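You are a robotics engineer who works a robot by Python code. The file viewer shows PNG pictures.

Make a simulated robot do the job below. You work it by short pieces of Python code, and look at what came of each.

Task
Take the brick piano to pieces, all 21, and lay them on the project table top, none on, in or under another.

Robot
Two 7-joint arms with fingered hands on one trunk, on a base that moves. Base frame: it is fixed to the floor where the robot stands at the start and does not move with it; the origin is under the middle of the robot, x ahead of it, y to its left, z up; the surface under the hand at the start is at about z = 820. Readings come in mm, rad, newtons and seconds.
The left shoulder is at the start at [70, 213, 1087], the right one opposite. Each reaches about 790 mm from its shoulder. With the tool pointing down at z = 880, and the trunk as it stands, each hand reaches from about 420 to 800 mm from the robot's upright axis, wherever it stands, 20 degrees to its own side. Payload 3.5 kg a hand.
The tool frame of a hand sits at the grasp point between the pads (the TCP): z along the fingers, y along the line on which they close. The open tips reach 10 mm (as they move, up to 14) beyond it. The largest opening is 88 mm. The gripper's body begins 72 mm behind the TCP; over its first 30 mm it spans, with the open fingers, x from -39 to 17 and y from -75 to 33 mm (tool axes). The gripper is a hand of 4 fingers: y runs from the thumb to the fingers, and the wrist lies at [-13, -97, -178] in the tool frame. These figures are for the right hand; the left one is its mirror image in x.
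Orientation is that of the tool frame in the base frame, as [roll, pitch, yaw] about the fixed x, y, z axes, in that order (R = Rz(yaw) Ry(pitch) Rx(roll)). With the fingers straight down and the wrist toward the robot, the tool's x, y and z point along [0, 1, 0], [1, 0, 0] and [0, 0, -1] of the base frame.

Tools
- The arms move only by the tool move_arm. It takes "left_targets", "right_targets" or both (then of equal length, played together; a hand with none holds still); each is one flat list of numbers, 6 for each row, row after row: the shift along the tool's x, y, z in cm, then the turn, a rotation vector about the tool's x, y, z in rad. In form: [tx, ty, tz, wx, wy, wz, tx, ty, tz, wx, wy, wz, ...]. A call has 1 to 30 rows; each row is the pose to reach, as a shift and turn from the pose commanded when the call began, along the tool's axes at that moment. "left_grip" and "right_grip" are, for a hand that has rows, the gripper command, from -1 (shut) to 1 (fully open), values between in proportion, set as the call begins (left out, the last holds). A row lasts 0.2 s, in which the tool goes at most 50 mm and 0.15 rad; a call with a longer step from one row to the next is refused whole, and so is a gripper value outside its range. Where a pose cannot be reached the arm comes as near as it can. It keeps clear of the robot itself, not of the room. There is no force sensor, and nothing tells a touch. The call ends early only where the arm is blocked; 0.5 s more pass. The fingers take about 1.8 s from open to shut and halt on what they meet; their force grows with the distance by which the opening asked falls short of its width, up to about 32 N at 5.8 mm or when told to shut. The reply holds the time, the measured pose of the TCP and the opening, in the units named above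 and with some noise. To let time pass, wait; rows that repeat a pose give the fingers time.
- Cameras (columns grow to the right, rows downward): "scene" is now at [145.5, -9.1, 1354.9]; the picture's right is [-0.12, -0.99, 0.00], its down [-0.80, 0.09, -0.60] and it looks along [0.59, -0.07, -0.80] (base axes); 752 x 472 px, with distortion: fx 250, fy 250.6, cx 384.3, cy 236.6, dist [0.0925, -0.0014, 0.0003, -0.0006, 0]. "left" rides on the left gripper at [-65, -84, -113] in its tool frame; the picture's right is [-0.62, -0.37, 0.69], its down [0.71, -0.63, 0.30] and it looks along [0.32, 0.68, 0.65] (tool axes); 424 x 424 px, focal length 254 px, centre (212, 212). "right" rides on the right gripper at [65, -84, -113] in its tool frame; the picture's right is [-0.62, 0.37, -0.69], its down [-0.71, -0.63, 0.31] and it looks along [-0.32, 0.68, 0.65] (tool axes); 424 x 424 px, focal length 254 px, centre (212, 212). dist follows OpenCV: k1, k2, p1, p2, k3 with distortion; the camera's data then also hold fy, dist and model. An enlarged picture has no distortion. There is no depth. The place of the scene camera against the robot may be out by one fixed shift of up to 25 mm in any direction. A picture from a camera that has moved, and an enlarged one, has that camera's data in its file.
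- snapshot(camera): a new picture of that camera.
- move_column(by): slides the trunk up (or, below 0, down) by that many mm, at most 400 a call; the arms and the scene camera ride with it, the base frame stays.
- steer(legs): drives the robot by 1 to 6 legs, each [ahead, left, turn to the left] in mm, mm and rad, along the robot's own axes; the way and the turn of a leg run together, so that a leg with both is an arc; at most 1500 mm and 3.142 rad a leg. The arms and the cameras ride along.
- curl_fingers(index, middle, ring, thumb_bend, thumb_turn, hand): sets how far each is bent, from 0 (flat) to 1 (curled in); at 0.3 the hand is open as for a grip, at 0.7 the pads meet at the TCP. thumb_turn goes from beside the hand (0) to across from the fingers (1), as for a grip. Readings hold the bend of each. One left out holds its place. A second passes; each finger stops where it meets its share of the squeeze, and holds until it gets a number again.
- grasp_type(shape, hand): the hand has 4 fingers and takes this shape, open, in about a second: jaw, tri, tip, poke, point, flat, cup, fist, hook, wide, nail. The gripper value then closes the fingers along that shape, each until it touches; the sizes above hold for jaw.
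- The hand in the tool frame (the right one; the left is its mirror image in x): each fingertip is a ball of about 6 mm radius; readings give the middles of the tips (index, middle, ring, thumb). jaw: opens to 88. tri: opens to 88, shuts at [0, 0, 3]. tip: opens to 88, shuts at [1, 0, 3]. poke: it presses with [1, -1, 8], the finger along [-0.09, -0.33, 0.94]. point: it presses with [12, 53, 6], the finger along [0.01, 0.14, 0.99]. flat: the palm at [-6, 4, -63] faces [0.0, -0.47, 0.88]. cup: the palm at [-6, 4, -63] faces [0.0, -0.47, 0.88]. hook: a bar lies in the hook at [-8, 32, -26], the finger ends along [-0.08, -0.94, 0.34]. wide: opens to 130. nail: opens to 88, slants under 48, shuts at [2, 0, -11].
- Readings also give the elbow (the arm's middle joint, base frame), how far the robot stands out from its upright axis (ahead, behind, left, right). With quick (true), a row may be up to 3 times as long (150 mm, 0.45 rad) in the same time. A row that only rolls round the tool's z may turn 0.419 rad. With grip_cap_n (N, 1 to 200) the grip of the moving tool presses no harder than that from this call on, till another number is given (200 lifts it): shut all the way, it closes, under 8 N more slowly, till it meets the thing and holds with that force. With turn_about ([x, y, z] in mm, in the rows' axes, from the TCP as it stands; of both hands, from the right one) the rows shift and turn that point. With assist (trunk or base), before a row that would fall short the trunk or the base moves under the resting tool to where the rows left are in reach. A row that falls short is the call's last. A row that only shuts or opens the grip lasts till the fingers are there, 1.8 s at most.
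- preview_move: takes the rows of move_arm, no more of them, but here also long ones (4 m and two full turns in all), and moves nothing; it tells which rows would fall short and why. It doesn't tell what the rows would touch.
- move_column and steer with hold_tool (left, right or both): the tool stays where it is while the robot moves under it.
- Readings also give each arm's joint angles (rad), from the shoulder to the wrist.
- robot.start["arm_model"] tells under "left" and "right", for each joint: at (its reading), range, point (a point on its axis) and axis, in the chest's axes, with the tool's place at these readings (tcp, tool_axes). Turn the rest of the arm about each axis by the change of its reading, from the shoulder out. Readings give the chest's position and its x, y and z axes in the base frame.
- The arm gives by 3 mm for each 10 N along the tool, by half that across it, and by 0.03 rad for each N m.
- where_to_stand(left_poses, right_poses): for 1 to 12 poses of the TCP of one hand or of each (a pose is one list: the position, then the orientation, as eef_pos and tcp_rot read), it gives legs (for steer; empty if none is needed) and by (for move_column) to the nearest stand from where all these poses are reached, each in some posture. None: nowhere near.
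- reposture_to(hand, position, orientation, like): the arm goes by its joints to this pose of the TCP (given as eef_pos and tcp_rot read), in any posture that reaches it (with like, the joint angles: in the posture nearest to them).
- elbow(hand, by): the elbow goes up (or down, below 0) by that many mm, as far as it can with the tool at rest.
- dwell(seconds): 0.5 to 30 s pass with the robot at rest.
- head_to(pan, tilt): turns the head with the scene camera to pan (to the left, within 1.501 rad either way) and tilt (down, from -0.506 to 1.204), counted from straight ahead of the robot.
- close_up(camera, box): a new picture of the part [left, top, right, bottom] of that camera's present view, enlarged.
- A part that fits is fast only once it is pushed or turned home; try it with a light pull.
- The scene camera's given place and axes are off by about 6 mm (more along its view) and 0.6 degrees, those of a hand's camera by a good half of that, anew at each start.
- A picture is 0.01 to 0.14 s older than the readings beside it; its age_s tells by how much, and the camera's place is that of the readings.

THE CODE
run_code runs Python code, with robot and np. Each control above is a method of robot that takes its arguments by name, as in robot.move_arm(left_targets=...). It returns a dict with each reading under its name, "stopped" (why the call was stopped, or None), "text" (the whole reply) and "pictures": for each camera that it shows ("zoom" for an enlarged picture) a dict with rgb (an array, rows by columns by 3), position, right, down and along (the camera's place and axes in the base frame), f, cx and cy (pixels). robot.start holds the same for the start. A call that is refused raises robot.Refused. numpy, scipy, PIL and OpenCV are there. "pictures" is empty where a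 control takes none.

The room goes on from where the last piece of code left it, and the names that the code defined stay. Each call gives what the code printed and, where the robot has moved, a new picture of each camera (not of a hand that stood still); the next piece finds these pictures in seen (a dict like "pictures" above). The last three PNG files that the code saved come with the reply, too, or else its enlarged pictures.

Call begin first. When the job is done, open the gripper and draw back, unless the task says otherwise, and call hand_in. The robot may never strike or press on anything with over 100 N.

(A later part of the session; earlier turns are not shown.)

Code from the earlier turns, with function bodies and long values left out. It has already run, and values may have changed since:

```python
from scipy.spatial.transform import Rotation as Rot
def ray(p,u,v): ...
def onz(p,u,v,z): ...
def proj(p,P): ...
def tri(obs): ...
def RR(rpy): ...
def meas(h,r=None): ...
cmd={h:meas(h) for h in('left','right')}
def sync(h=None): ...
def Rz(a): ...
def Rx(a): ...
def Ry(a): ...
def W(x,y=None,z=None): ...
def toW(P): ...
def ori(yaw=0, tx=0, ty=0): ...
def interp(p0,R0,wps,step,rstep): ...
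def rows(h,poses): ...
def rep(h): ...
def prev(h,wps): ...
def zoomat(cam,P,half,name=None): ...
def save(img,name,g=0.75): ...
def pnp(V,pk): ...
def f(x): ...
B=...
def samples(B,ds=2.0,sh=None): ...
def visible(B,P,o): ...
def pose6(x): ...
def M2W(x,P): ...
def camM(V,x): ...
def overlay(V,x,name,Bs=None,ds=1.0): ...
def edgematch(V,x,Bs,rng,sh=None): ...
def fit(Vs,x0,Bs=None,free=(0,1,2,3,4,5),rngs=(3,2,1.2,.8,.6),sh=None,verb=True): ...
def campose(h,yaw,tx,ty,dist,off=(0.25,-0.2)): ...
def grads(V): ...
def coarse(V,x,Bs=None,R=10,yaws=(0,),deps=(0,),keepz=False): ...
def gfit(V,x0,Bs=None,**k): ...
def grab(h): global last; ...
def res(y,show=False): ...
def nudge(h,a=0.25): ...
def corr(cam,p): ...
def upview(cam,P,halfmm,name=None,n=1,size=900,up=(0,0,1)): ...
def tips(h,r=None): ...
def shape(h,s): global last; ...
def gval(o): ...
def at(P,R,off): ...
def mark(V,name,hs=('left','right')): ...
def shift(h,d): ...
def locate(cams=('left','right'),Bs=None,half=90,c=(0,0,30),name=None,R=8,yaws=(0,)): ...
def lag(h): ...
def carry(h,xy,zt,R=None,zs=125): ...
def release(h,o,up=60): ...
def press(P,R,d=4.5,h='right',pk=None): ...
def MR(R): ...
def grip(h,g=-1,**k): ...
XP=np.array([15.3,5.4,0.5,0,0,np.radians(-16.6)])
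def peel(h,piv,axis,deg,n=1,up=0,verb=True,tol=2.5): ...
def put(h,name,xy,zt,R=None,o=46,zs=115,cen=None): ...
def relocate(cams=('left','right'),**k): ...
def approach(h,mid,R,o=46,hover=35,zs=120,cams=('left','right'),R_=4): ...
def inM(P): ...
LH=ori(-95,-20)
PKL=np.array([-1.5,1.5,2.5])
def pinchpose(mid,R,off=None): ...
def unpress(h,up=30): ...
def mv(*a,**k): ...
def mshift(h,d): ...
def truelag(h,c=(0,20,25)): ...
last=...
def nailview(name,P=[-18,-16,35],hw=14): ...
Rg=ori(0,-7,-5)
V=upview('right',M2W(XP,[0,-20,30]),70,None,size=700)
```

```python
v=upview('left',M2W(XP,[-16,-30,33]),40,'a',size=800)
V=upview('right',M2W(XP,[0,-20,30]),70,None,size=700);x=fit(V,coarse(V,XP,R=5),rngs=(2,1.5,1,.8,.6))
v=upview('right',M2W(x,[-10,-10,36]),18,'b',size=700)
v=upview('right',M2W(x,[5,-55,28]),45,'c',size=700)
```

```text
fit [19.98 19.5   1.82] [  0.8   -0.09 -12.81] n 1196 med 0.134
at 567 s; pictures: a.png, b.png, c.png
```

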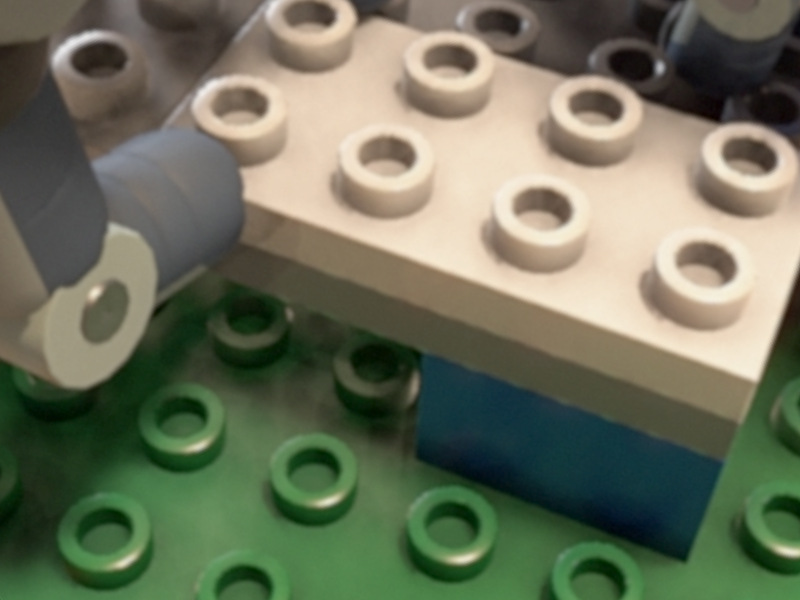

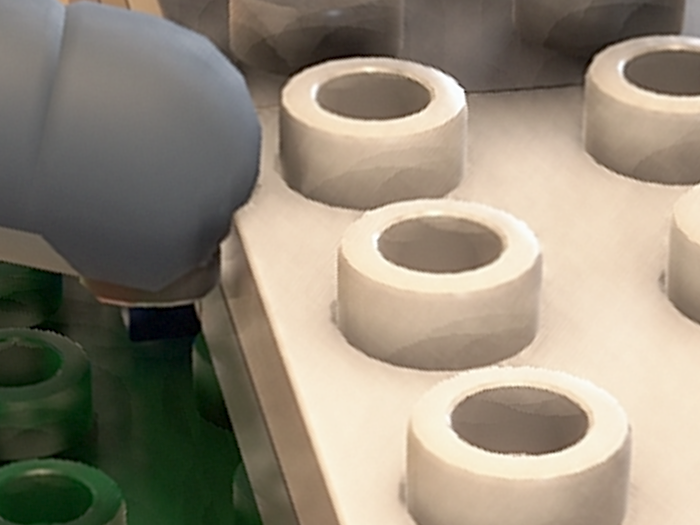

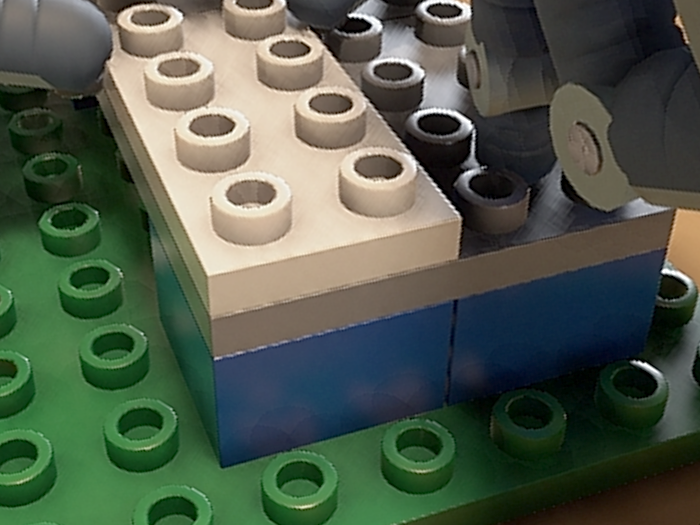

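```python
ok=peel('left',[0,-64,32],[1,0,0],1,1,up=2.3,tol=5)
print(inM(tips('left')[[0,3]]))
v=upview('right',M2W(XP,[0,-16,39]),36,'b',size=700)
v=upview('left',M2W(XP,[0,-16,37]),45,'c',size=700)
```

```text
lag [ 0.1  -0.81 -0.33] other [1.99 0.3  9.23] open 20.4 [ -1.7  17.3  -7.8  -2.  -21.1  -9.6]
[[ 17.81 -10.74  54.08]
 [-20.52 -10.57  51.1 ]]
at 569 s; pictures: scene, left, b.png, c.png
```

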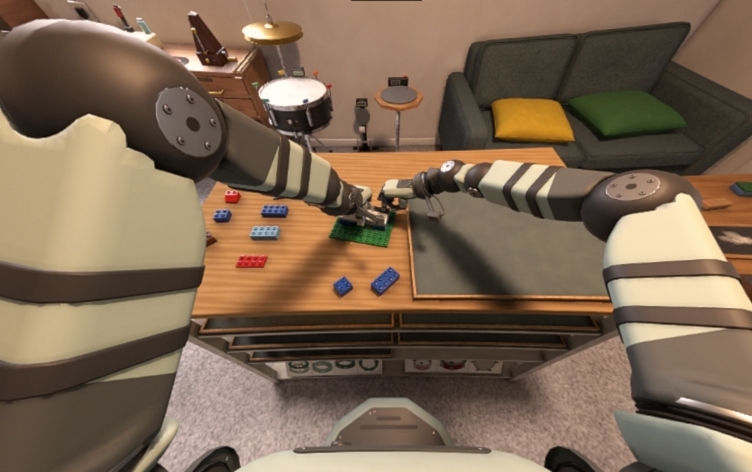

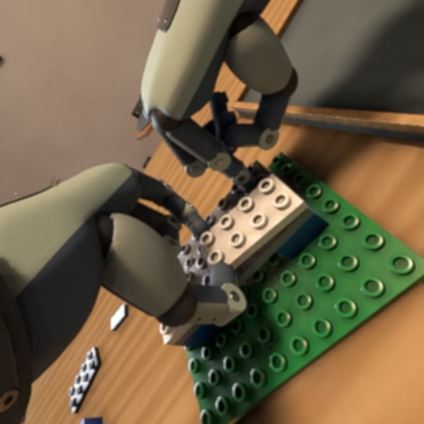

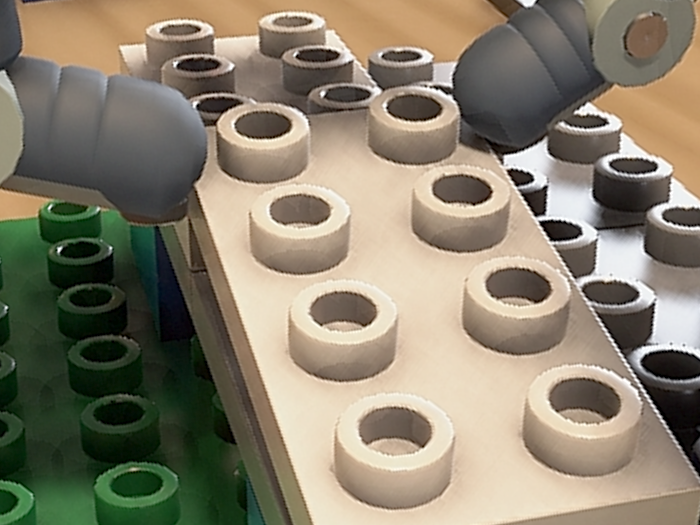

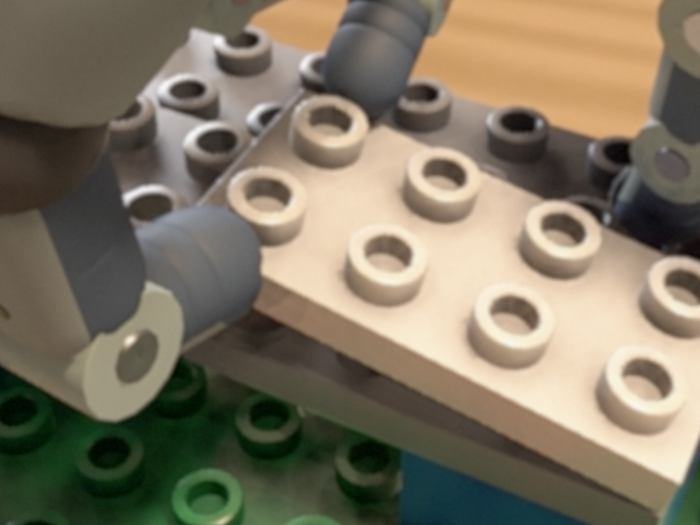

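```python
mv(right=shift('right',[0,0,4]),quiet=True,step=2)
ok=peel('left',[0,-8,48],[-1,0,0],2,3,up=2.2,tol=4)
v=upview('left',M2W(XP,[0,-25,45]),50,'b',size=700)
v=upview('right',M2W(XP,[0,-35,42]),45,'c',size=700)
```

```text
lag [-0.29 -0.42 -2.23] other [2.08 0.41 5.53] open 20.6 [ -0.4  17.9  -8.9  -2.  -21.1  -9.6]
lag [ 0.25 -0.47 -1.44] other [2.18 0.41 5.53] open 20.6 [ -2.   18.1  -8.7  -2.  -21.1  -9.6]
lag [-0.47  0.4  -0.45] other [2.18 0.41 5.53] open 20.6 [ -1.9  17.8 -10.   -2.4 -20.3  -8.5]
at 572 s; pictures: scene, left, b.png, c.png
```

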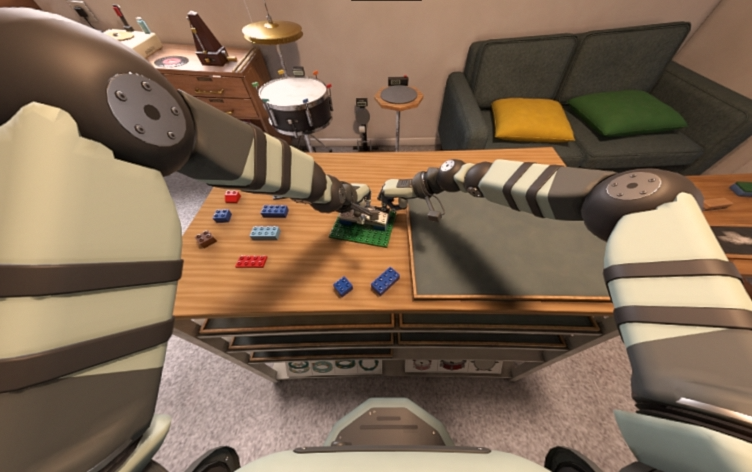

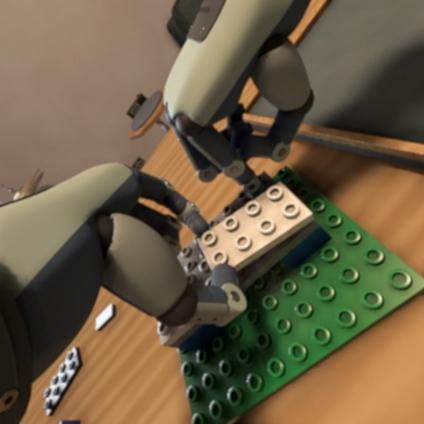

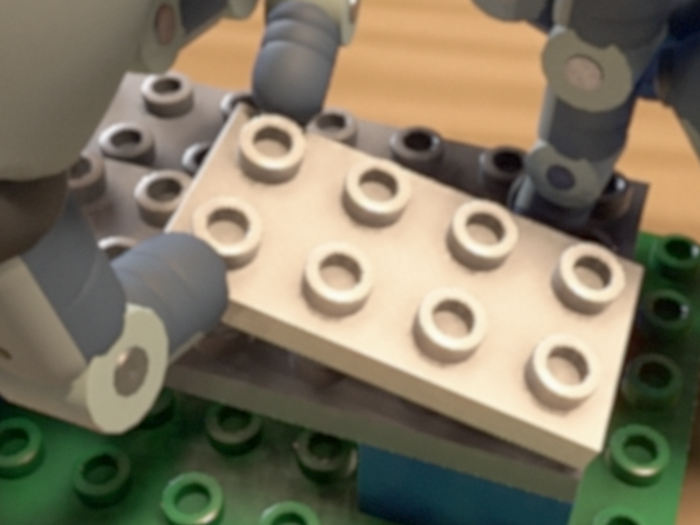

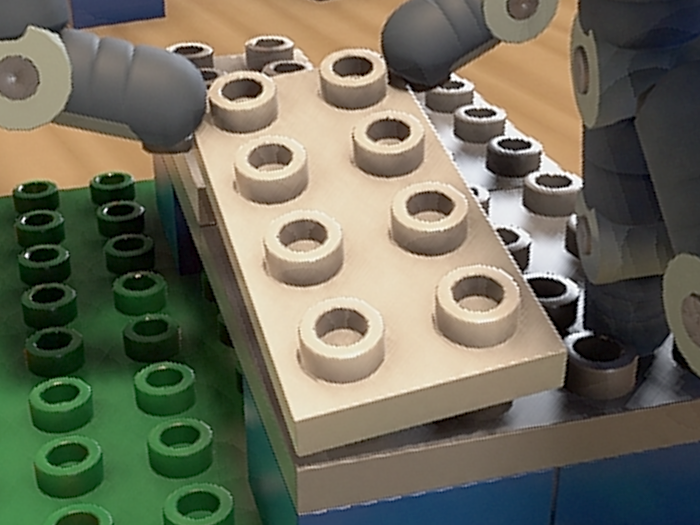

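```python
ok=peel('left',[0,-8,52],[-1,0,0],2,2,up=2.5,tol=4)
mv(left=mshift('left',[-2,3,5]),step=3,quiet=True,lg=gval(14),grip_cap_n=16)
v=upview('left',M2W(XP,[0,-25,55]),50,'b',size=600)
v=upview('right',M2W(XP,[0,-35,52]),45,'c',size=600)
```

```text
lag [ 0.56 -1.41  0.13] other [2.27 0.62 5.63] open 20.5 [ -1.9  17.8 -10.   -1.7 -20.6  -9.2]
lag [-0.69 -2.07 -0.38] other [2.09 0.31 5.53] open 20.5 [ -1.9  17.8 -10.   -1.7 -20.6  -9.2]
at 575 s; pictures: scene, left, b.png, c.png
```

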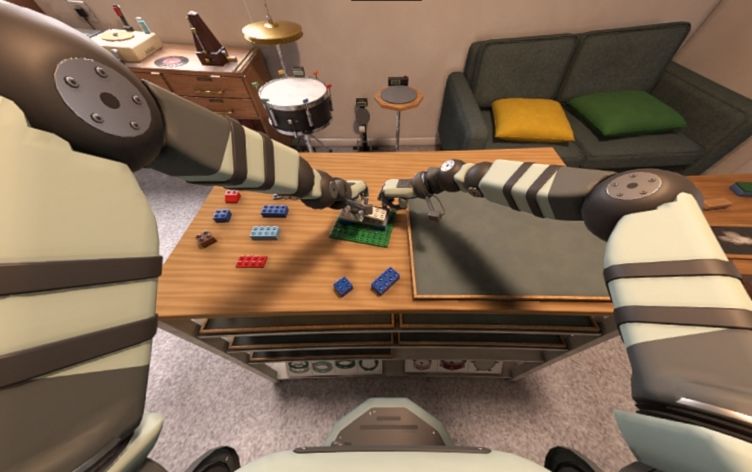

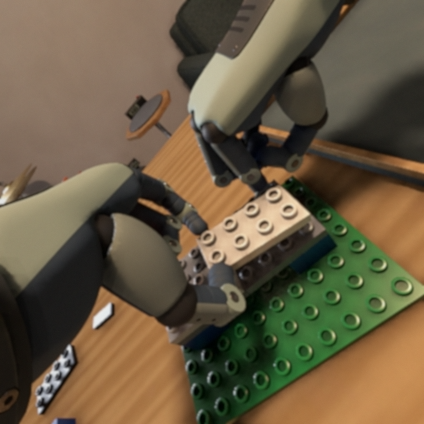

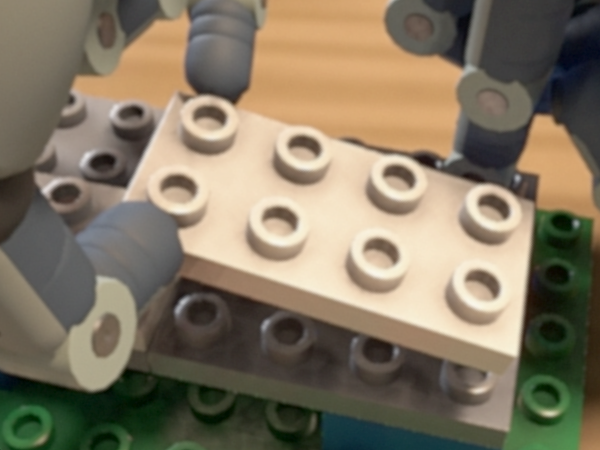

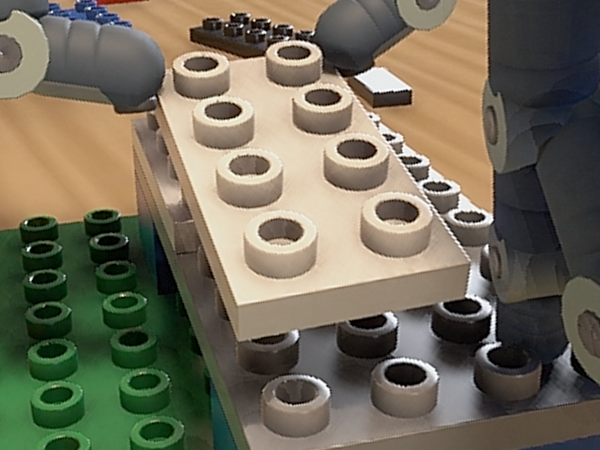

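```python
B.pop('whiteR')
mv(left=mshift('left',[-8,25,10]),step=10,quiet=True)
Rp=Rz(np.radians(13))@cmd['left'][1]
t=prev('left',[(W(-165,315,70),Rp),(W(-165,315,0),Rp)]);print(t[:100]);assert t.startswith('every')
put('left','whiteR',(-165,315),2,Rp,o=44,zs=70,cen=(-165,291))
v=upview('scene',W(-120,290,0),110,'b',size=500)
```

```text
every row is in reach
left fingertips at the last pose, as now bent (base frame): [[453.0, 574.0, 83
down at [-165.03  314.97    1.8 ] [-0.03  0.72  3.6 ] 14.9
at 586 s; pictures: scene, left, b.png
```

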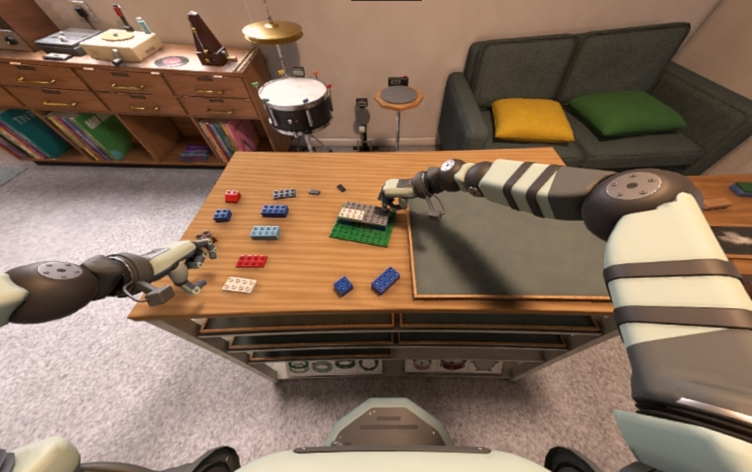

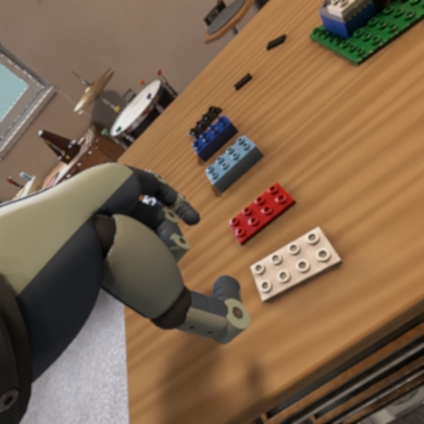

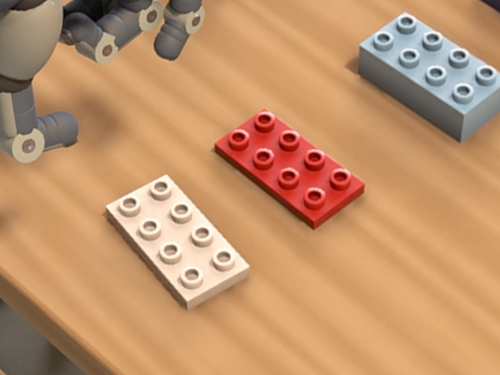

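```python
mv(left=[(W(-120,280,120),ori(-30,0)),(W(30,150,120),LH)],quiet=True);nudge('left')
unpress('right',50)
mv(right=(W(10,-100,110),ori(0,-7,5)),quiet=True);nudge('right')
shape('left','poke');shape('right','nail');mv(rg=gval(42),grip_cap_n=200,quiet=True);mv(rg=gval(42),quiet=True);print(last['right_fingertips'],last['left_fingertips'][0])
relocate(R=5)
press([32,48,32],LH,10,h='left',pk=PKL)
OFF=[1.2,0,-11.0]
Rg=ori(0,-7,5)
approach('right',[0,8,41.8],Rg,o=42,hover=20,zs=80)
print(inM(tips('right')[[0,3]]),lag('right'))
grip('right',gval(14));print(inM(tips('right')[[0,3]]),lag('right'))
v=upview('left',M2W(XP,[0,12,37]),36);mark(v,'b')
v=upview('right',M2W(XP,[0,16,37]),40);mark(v,'c')
```

```text
!! left hand out of reach, approached as far as the arm can: row 15 (row 15: the arm would meet the robot's body; short by 14.0 mm and 0.087 rad)
Traceback (most recent call last):
  File "code85", line 2, in <module>
    mv(left=[(W(-120,280,120),ori(-30,0)),(W(30,150,120),LH)],quiet=True);nudge('left')
    ~~^^^^^^^^^^^^^^^^^^^^^^^^^^^^^^^^^^^^^^^^^^^^^^^^^^^^^^^^^^^^^^^^^^^
  File "code64", line 12, in mv
    raise RuntimeError('move fell short or stopped')
RuntimeError: move fell short or stopped
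at 590 s; pictures: scene, left
```

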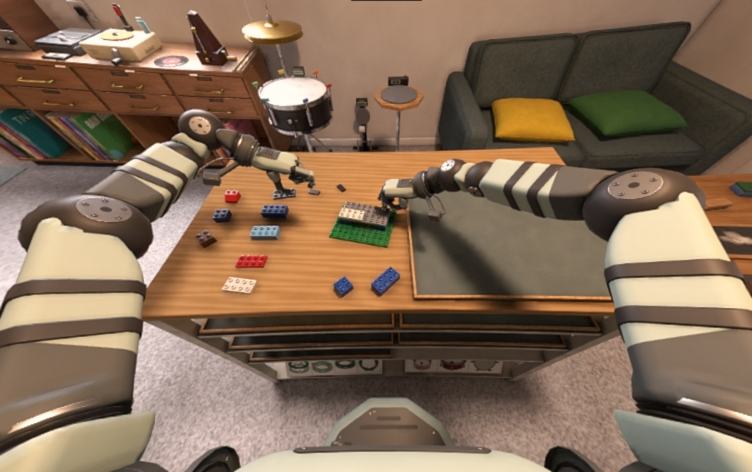

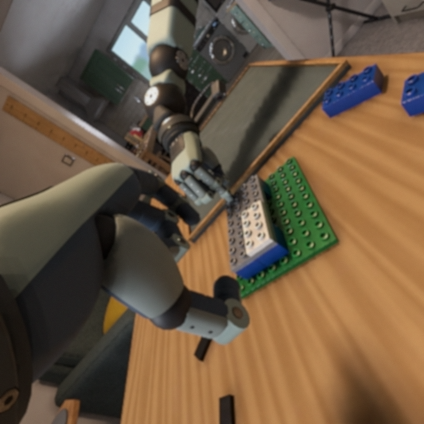

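```python
print(last['left_joint angles'])
for yw in(-95,-88,-80):
    Lh=ori(yw,-20)
    print(yw,prev('left',[(W(40,110,100),Lh),at(M2W(XP,[32,48,60]),Lh,PKL),at(M2W(XP,[32,48,26]),Lh,PKL)]).split('\n')[0][:200])
```

```text
[1.737, 0.538, 0.707, 0.637, -0.976, -1.407, -0.881]
-95 every row is in reach
-88 every row is in reach
-80 every row is in reach
at 590 s; pictures: scene
```

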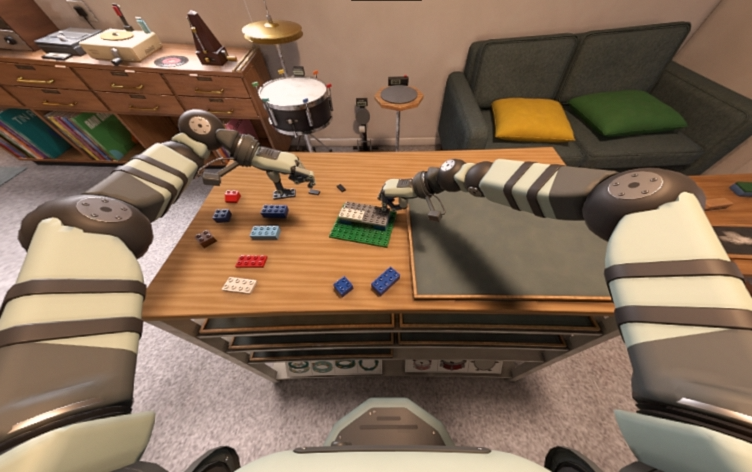

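```python
LH=ori(-85,-20)
mv(left=(W(40,130,105),LH),quiet=True);nudge('left',.5)
unpress('right',50)
mv(right=(W(10,-100,110),ori(0,-7,5)),quiet=True);nudge('right')
shape('left','poke');shape('right','nail');mv(rg=gval(42),grip_cap_n=200,quiet=True);mv(rg=gval(42),quiet=True);print(last['right_fingertips'],last['left_fingertips'][0])
relocate(R=5)
press([32,48,32],LH,10,h='left',pk=PKL)
OFF=[1.2,0,-11.0]
Rg=ori(0,-7,5)
approach('right',[0,8,41.8],Rg,o=42,hover=20,zs=80)
print(inM(tips('right')[[0,3]]),lag('right'))
grip('right',gval(14));print(inM(tips('right')[[0,3]]),lag('right'))
v=upview('left',M2W(XP,[0,12,37]),36);mark(v,'b')
v=upview('right',M2W(XP,[0,16,37]),40);mark(v,'c')
```

```text
[[1.3, 26.7, -11.2], [-7.2, -4.5, -40.5], [-21.6, -6.5, -45.9], [-0.6, -27.0, -11.7]] [-1.9, 1.3, 2.6]
left sees model at [18.62 18.81  0.01] [ -0.11   0.22 -12.87]
right sees model at [18.81 18.97 -1.23] [ -0.31  -0.06 -12.92]
left at [62.13 61.12 39.99] err [0.21 0.2  9.66] rot [-0.33 -0.55  0.21] open 0.0
tip [60.45 58.84 37.99]
left sees model at [17.9  20.05 -0.17] [  0.12   0.11 -12.65]
right sees model at [18.33 19.3   0.85] [  0.08   0.25 -12.87]
right at [19.82 26.46 32.49] err [-1.32 -0.49  1.18] rot [-0.03  0.01  0.01] open 42.2
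[[ 25.3    7.33  46.43]
 [-28.04   5.37  40.22]] [-1.32 -0.49  1.18]
right grip 20.5 [35.98 29.19 44.95  0.56 33.15 39.99]
[[ 15.32  13.23  44.45]
 [-20.1    9.27  39.49]] [-0.19  3.69  1.78]
at 610 s; pictures: scene, right, left, b.png, c.png
```

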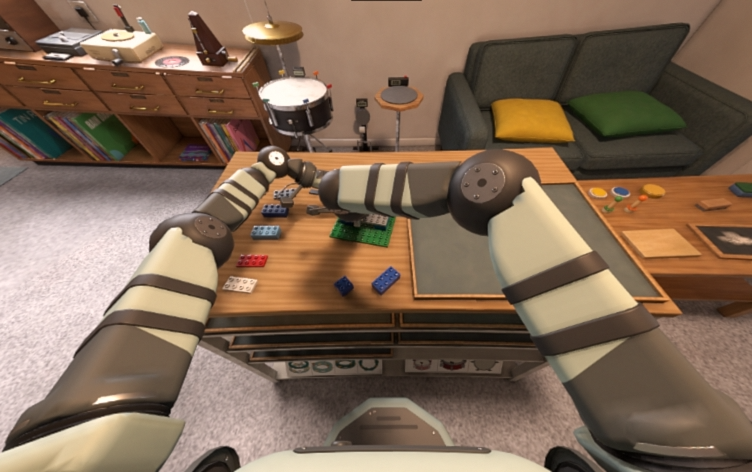

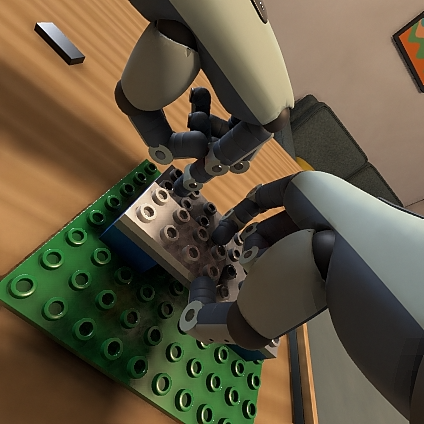

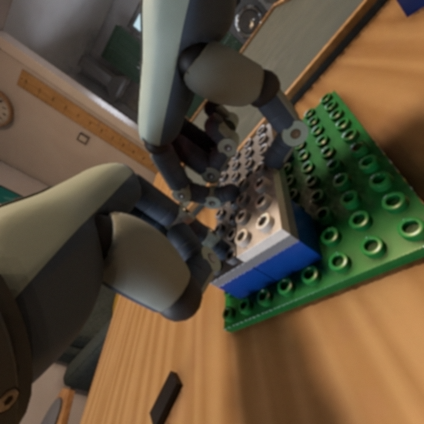

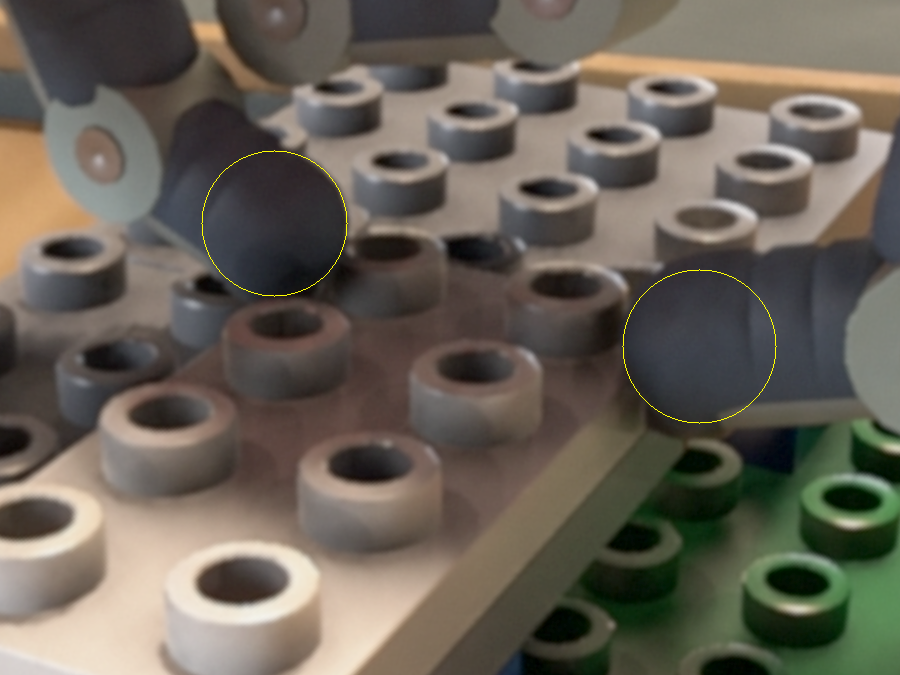

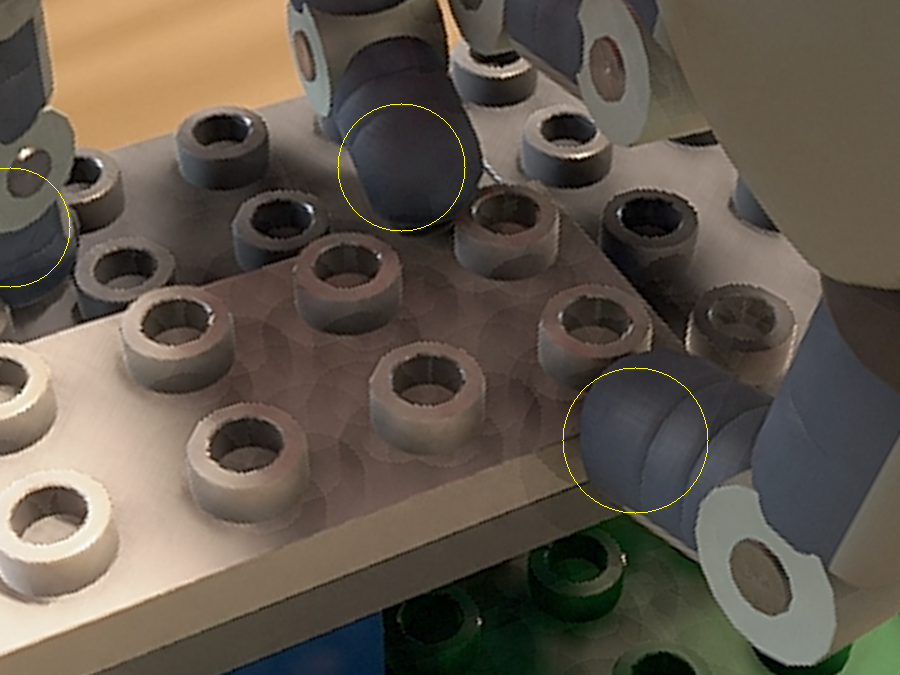

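```python
mv(rg=gval(40),quiet=True);mv(rg=gval(40),quiet=True)
mv(right=shift('right',[0,0,6]),quiet=True,step=6)
relocate(R=3)
Rg=ori(0,-4,5)
G=pinchpose([0,8,40.2],Rg)
mv(right=(G[0]+[0,0,4],G[1]),step=6);mv(right=G,step=2)
print(inM(tips('right')[[0,3]]),lag('right'))
v=upview('left',M2W(XP,[0,12,37]),36);mark(v,'a')
grip('right',gval(14));print(inM(tips('right')[[0,3]]),lag('right'))
v=upview('left',M2W(XP,[0,12,37]),36);mark(v,'b')
v=upview('right',M2W(XP,[0,16,37]),40);mark(v,'c')
```

```text
left sees model at [17.99 19.76 -0.28] [  0.04   0.26 -12.73]
right sees model at [19.36 19.77  1.16] [  0.09   0.14 -12.97]
right at [20.45 27.6  35.39] err [-0.7   0.44  1.73] rot [0.06 0.02 0.2 ] open 40.4
right at [21.32 26.55 30.09] err [ 0.17 -0.61  0.43] rot [ 0.03 -0.1   0.24] open 40.5
[[ 26.77   7.49  43.12]
 [-27.33   6.91  39.83]] [ 0.17 -0.61  0.43]
right grip 25.5 [39.36 24.59 42.35 -0.05 32.43 40.56]
[[ 19.09   9.3   41.85]
 [-21.07   8.18  40.06]] [0.82 0.14 1.03]
at 616 s; pictures: scene, right, a.png, b.png, c.png
```

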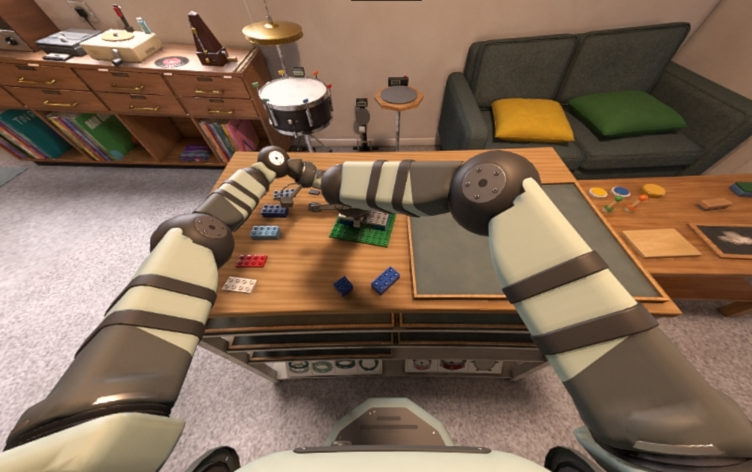

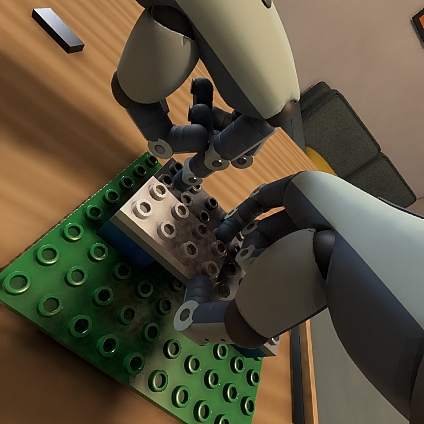

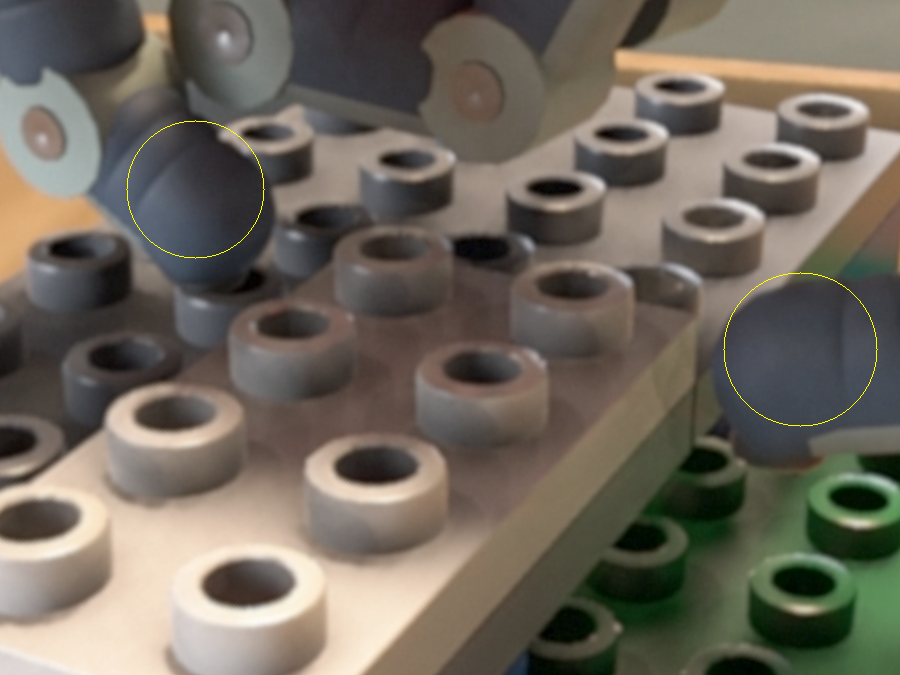

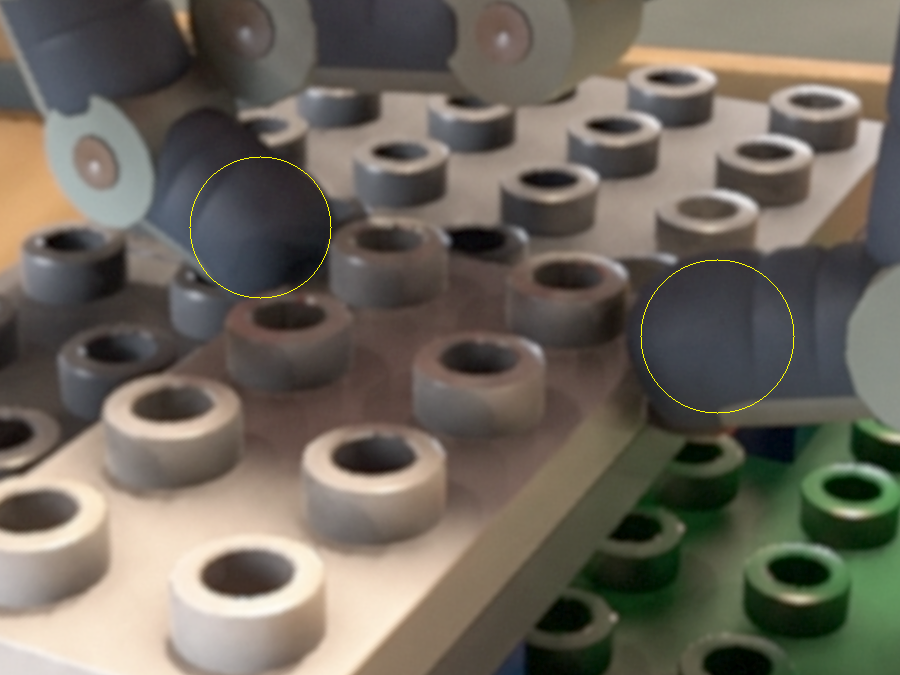

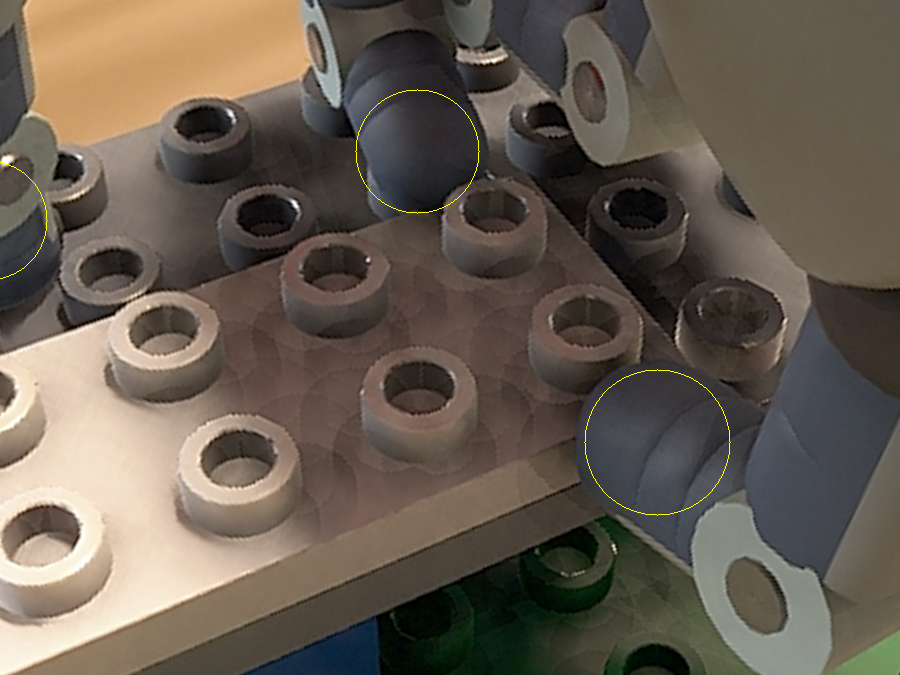

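```python
ok=peel('right',[0,64,32],[-1,0,0],3,1,up=4.2,tol=6)
for i in range(3):
    if not ok: break
    ok=peel('right',[0,64,32],[-1,0,0],1,1,up=2.0,tol=3)
    if lag('right')[2]>-1.2: break
print(inM(tips('right')[[0,3]]))
v=upview('left',M2W(XP,[0,22,39]),42,'b',size=700)
v=upview('right',M2W(XP,[0,25,37]),48,'c',size=700)
```

```text
lag [ 0.03  0.25 -3.12] other [-0.62  0.65  8.76] open 22.2 [  0.9  17.8  -8.8   1.5 -20.8  -9.8]
lag [-0.01  2.07 -4.1 ] other [ 0.83  0.04 10.16] open 20.7 [  1.9  16.9  -7.6   1.5 -20.8  -9.8]
lag [0.02 0.94 0.32] other [-0.06 -0.22  8.76] open 18.0 [  1.8  13.9 -10.1   1.9 -19.8  -8.9]
[[ 13.74  10.81  53.62]
 [-19.8   10.54  50.11]]
at 619 s; pictures: scene, right, b.png, c.png
```

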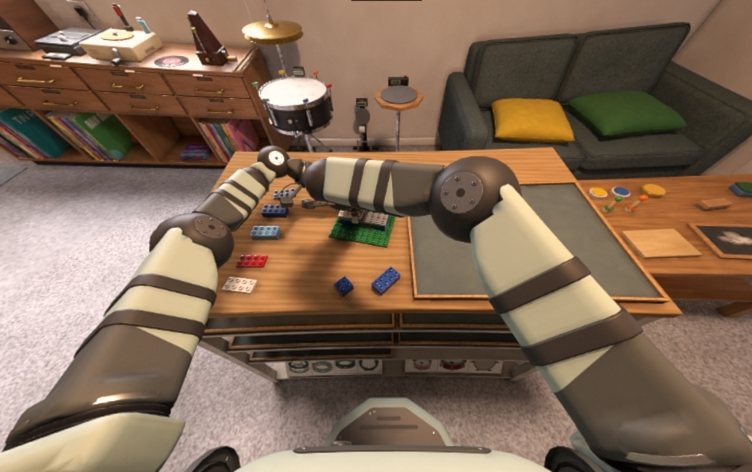

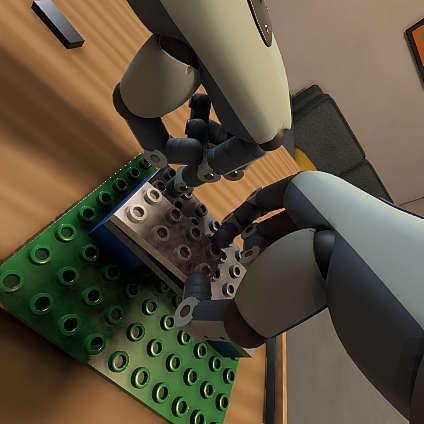

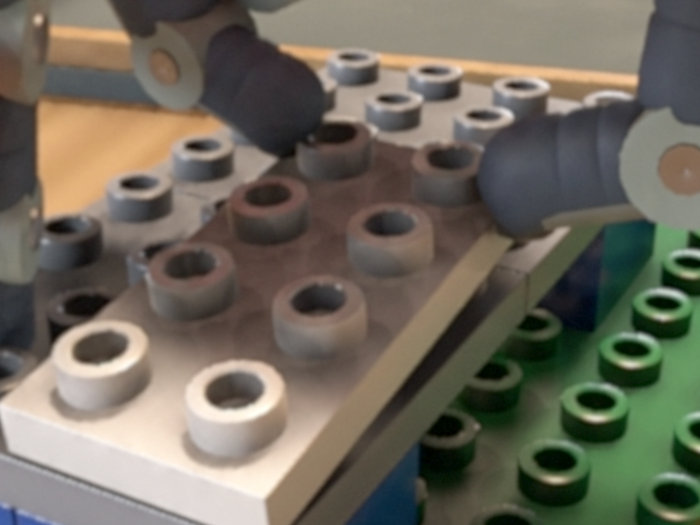

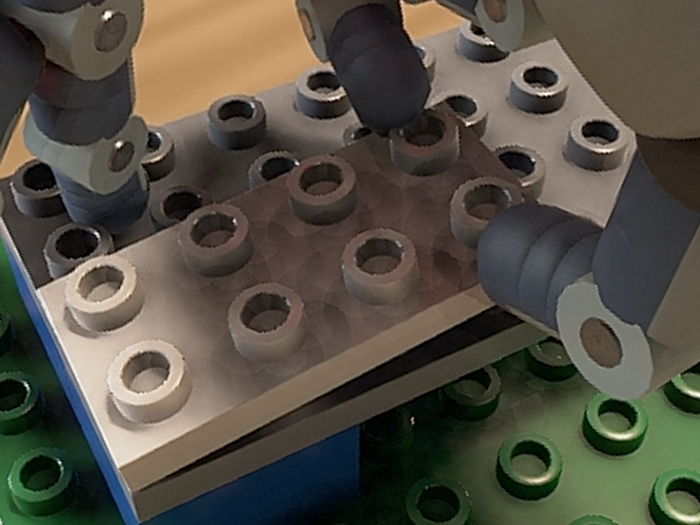

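```python
mv(left=shift('left',[0,0,4]),quiet=True,step=2)
mv(rg=gval(40),quiet=True);mv(rg=gval(40),quiet=True)
v=upview('left',M2W(XP,[0,22,39]),42,'b',size=700)
v2=upview('right',M2W(XP,[0,25,37]),48,'c',size=700)
```

```text
at 622 s; pictures: scene, right, b.png, c.png
```

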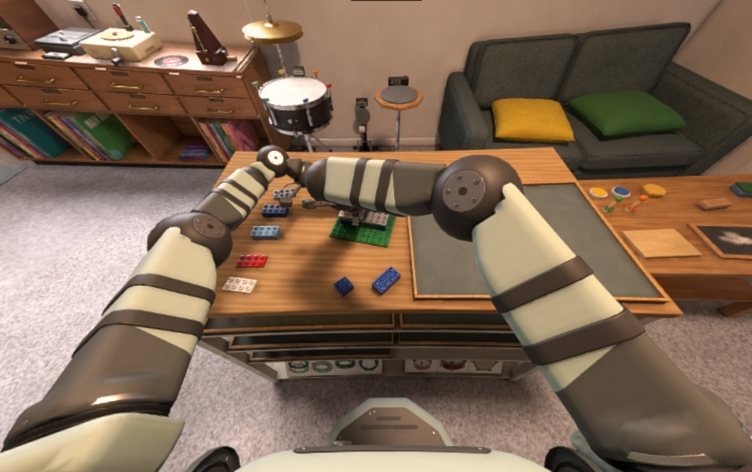

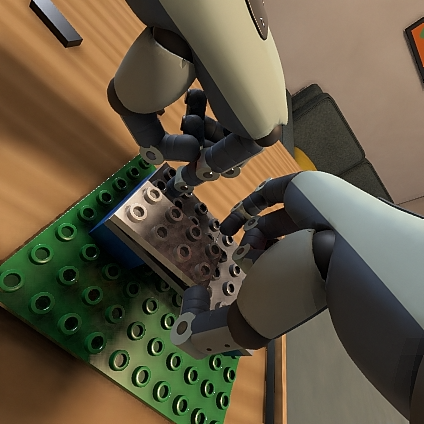

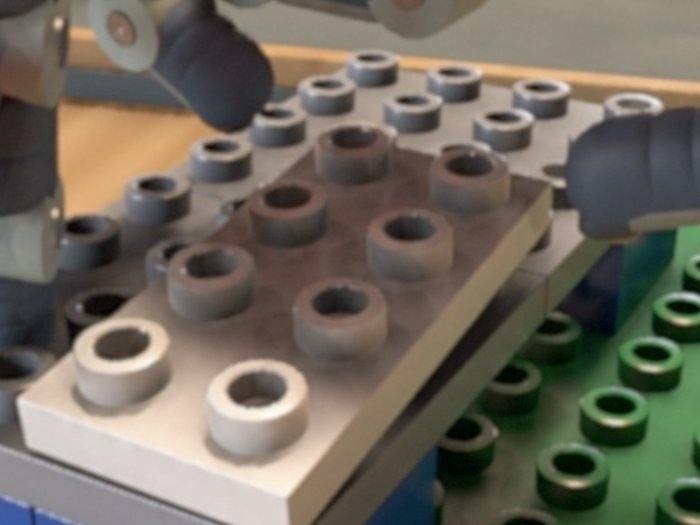

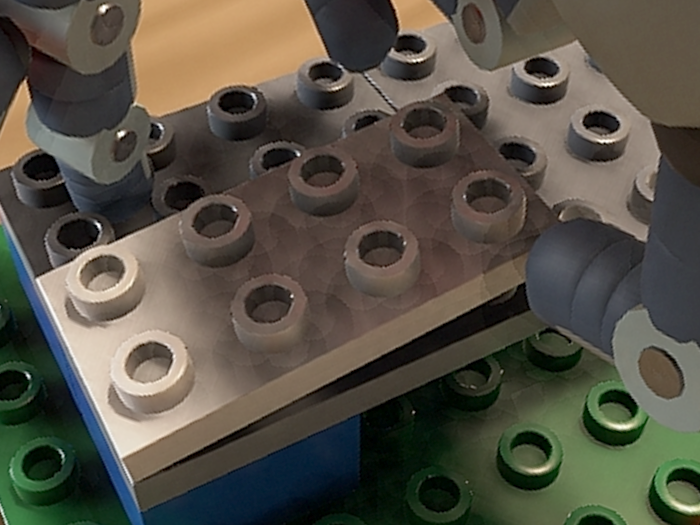

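```python
Bw={'w':(-16,16,-64,0,0,6.4,1)}
xw=np.r_[toW(M2W(XP,[0,64,32])),Rot.from_matrix(Rz(XP[5])@Rx(np.radians(-7))).as_rotvec()]
xw=fit([v,v2],xw,Bw,rngs=(2,1.5,1,.8,.6))
print(inM(toW(M2W(xw,[[-16,-48,0],[16,-48,0],[-16,-48,6.4],[16,-48,6.4]]))))
Rg=ori(0,-1,0)
G=pinchpose([0,16,42.8],Rg)
mv(right=(G[0]+[0,0,5],G[1]),step=6);mv(right=G,step=2.5)
grip('right',gval(18),grip_cap_n=16);print(inM(tips('right')[[0,3]]),lag('right'))
v=upview('left',M2W(XP,[0,22,39]),42,'a',size=700)
ok=peel('right',[0,16,44],[1,0,0],1,4,up=2.8,tol=5)
v=upview('left',M2W(XP,[0,28,45]),48,'b',size=700)
v2=upview('right',M2W(XP,[0,28,45]),48,'c',size=700)
```

```text
fit [34.15 81.   31.99] [ -6.95  -0.15 -13.44] n 373 med 0.105
[[-15.08  15.64  36.97]
 [ 16.91  15.34  37.5 ]
 [-15.18  16.41  43.32]
 [ 16.82  16.1   43.85]]
right at [22.81 35.87 38.29] err [0.66 1.72 0.99] rot [ 0.1  -0.09 -0.03] open 40.0
right at [20.69 33.03 33.09] err [-1.46 -1.13  0.79] rot [ 0.07 -0.2  -0.03] open 40.0
right grip 25.6 [42.04 31.89 43.27  4.24 38.99 44.28]
[[ 20.08  17.01  42.77]
 [-18.35  15.53  43.78]] [ 1.99 -0.3  -0.01]
lag [ 1.25 -0.55  0.31] other [0.29 0.6  4.56] open 25.4 [  2.1  18.1 -10.6   0.6 -20.3 -12.4]
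lag [0.14 0.07 0.13] other [0.18 0.7  4.56] open 25.4 [  2.1  18.1 -10.6   0.6 -20.3 -12.4]
lag [-1.07  0.79  1.24] other [0.19 0.6  4.56] open 25.1 [  2.1  18.1 -10.6   0.6 -20.3 -12.4]
lag [ 0.33 -0.12  0.85] other [-1.46  1.29  3.66] open 25.1 [  2.1  18.1 -10.6   0.6 -20.3 -12.4]
at 628 s; pictures: scene, right, a.png, b.png, c.png
```

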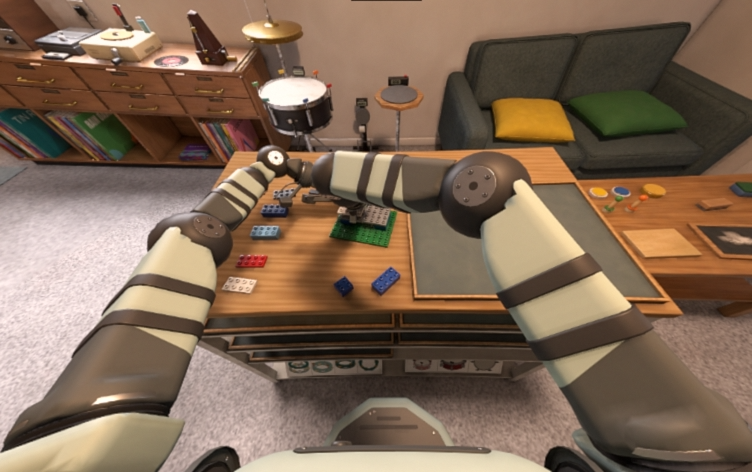

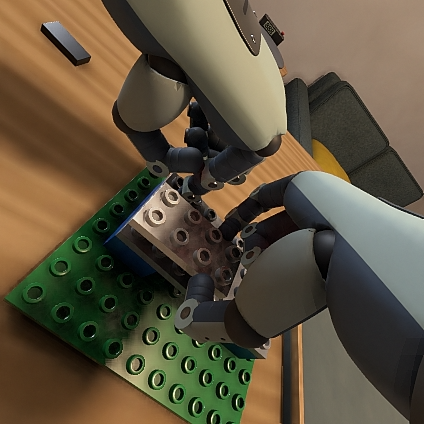

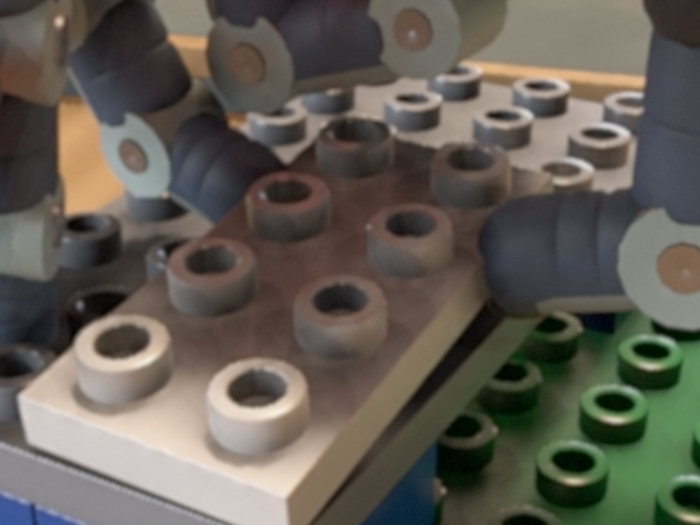

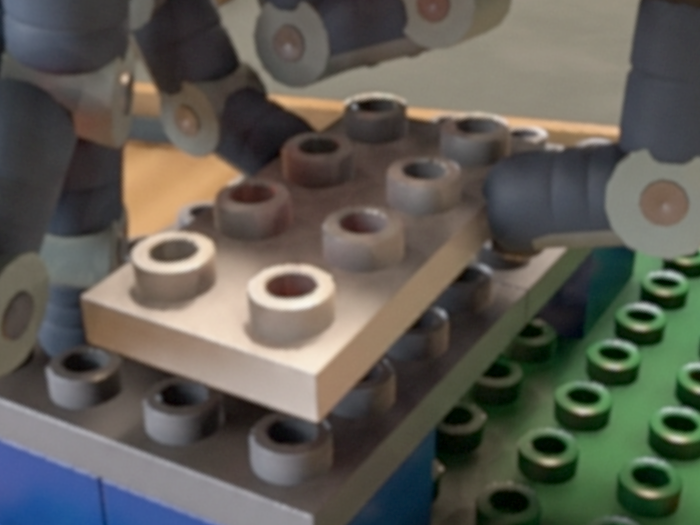

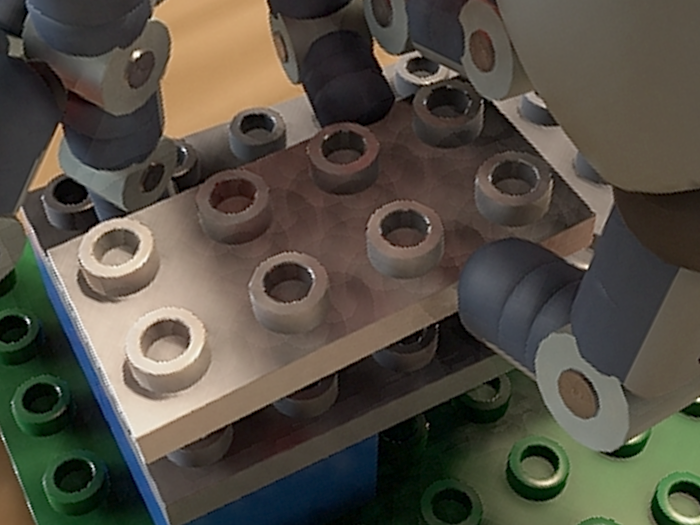

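```python
B.pop('whiteL')
mv(right=[mshift('right',[-10,-8,5]),mshift('right',[-50,-15,20])],step=10,quiet=True)
Rp=Rz(np.radians(40))@cmd['right'][1]
t=prev('right',[(W(-150,135,70),Rp),(W(-150,135,-2),Rp)]);print(t[:200]);assert t.startswith('every')
put('right','whiteL',(-150,135),0,Rp,o=44,zs=70,cen=(-157,149))
v=upview('scene',W(-120,130,0),130,'b',size=500)
```

```text
every row is in reach
right fingertips at the last pose, as now bent (base frame): [[454.0, 402.0, 829.0], [440.0, 382.0, 866.0], [444.0, 369.0, 871.0], [420.0, 386.0, 829.0]]
down at [-150.01  134.75   -4.48] [-0.39  0.22  0.47] 24.9
at 640 s; pictures: scene, right, b.png
```

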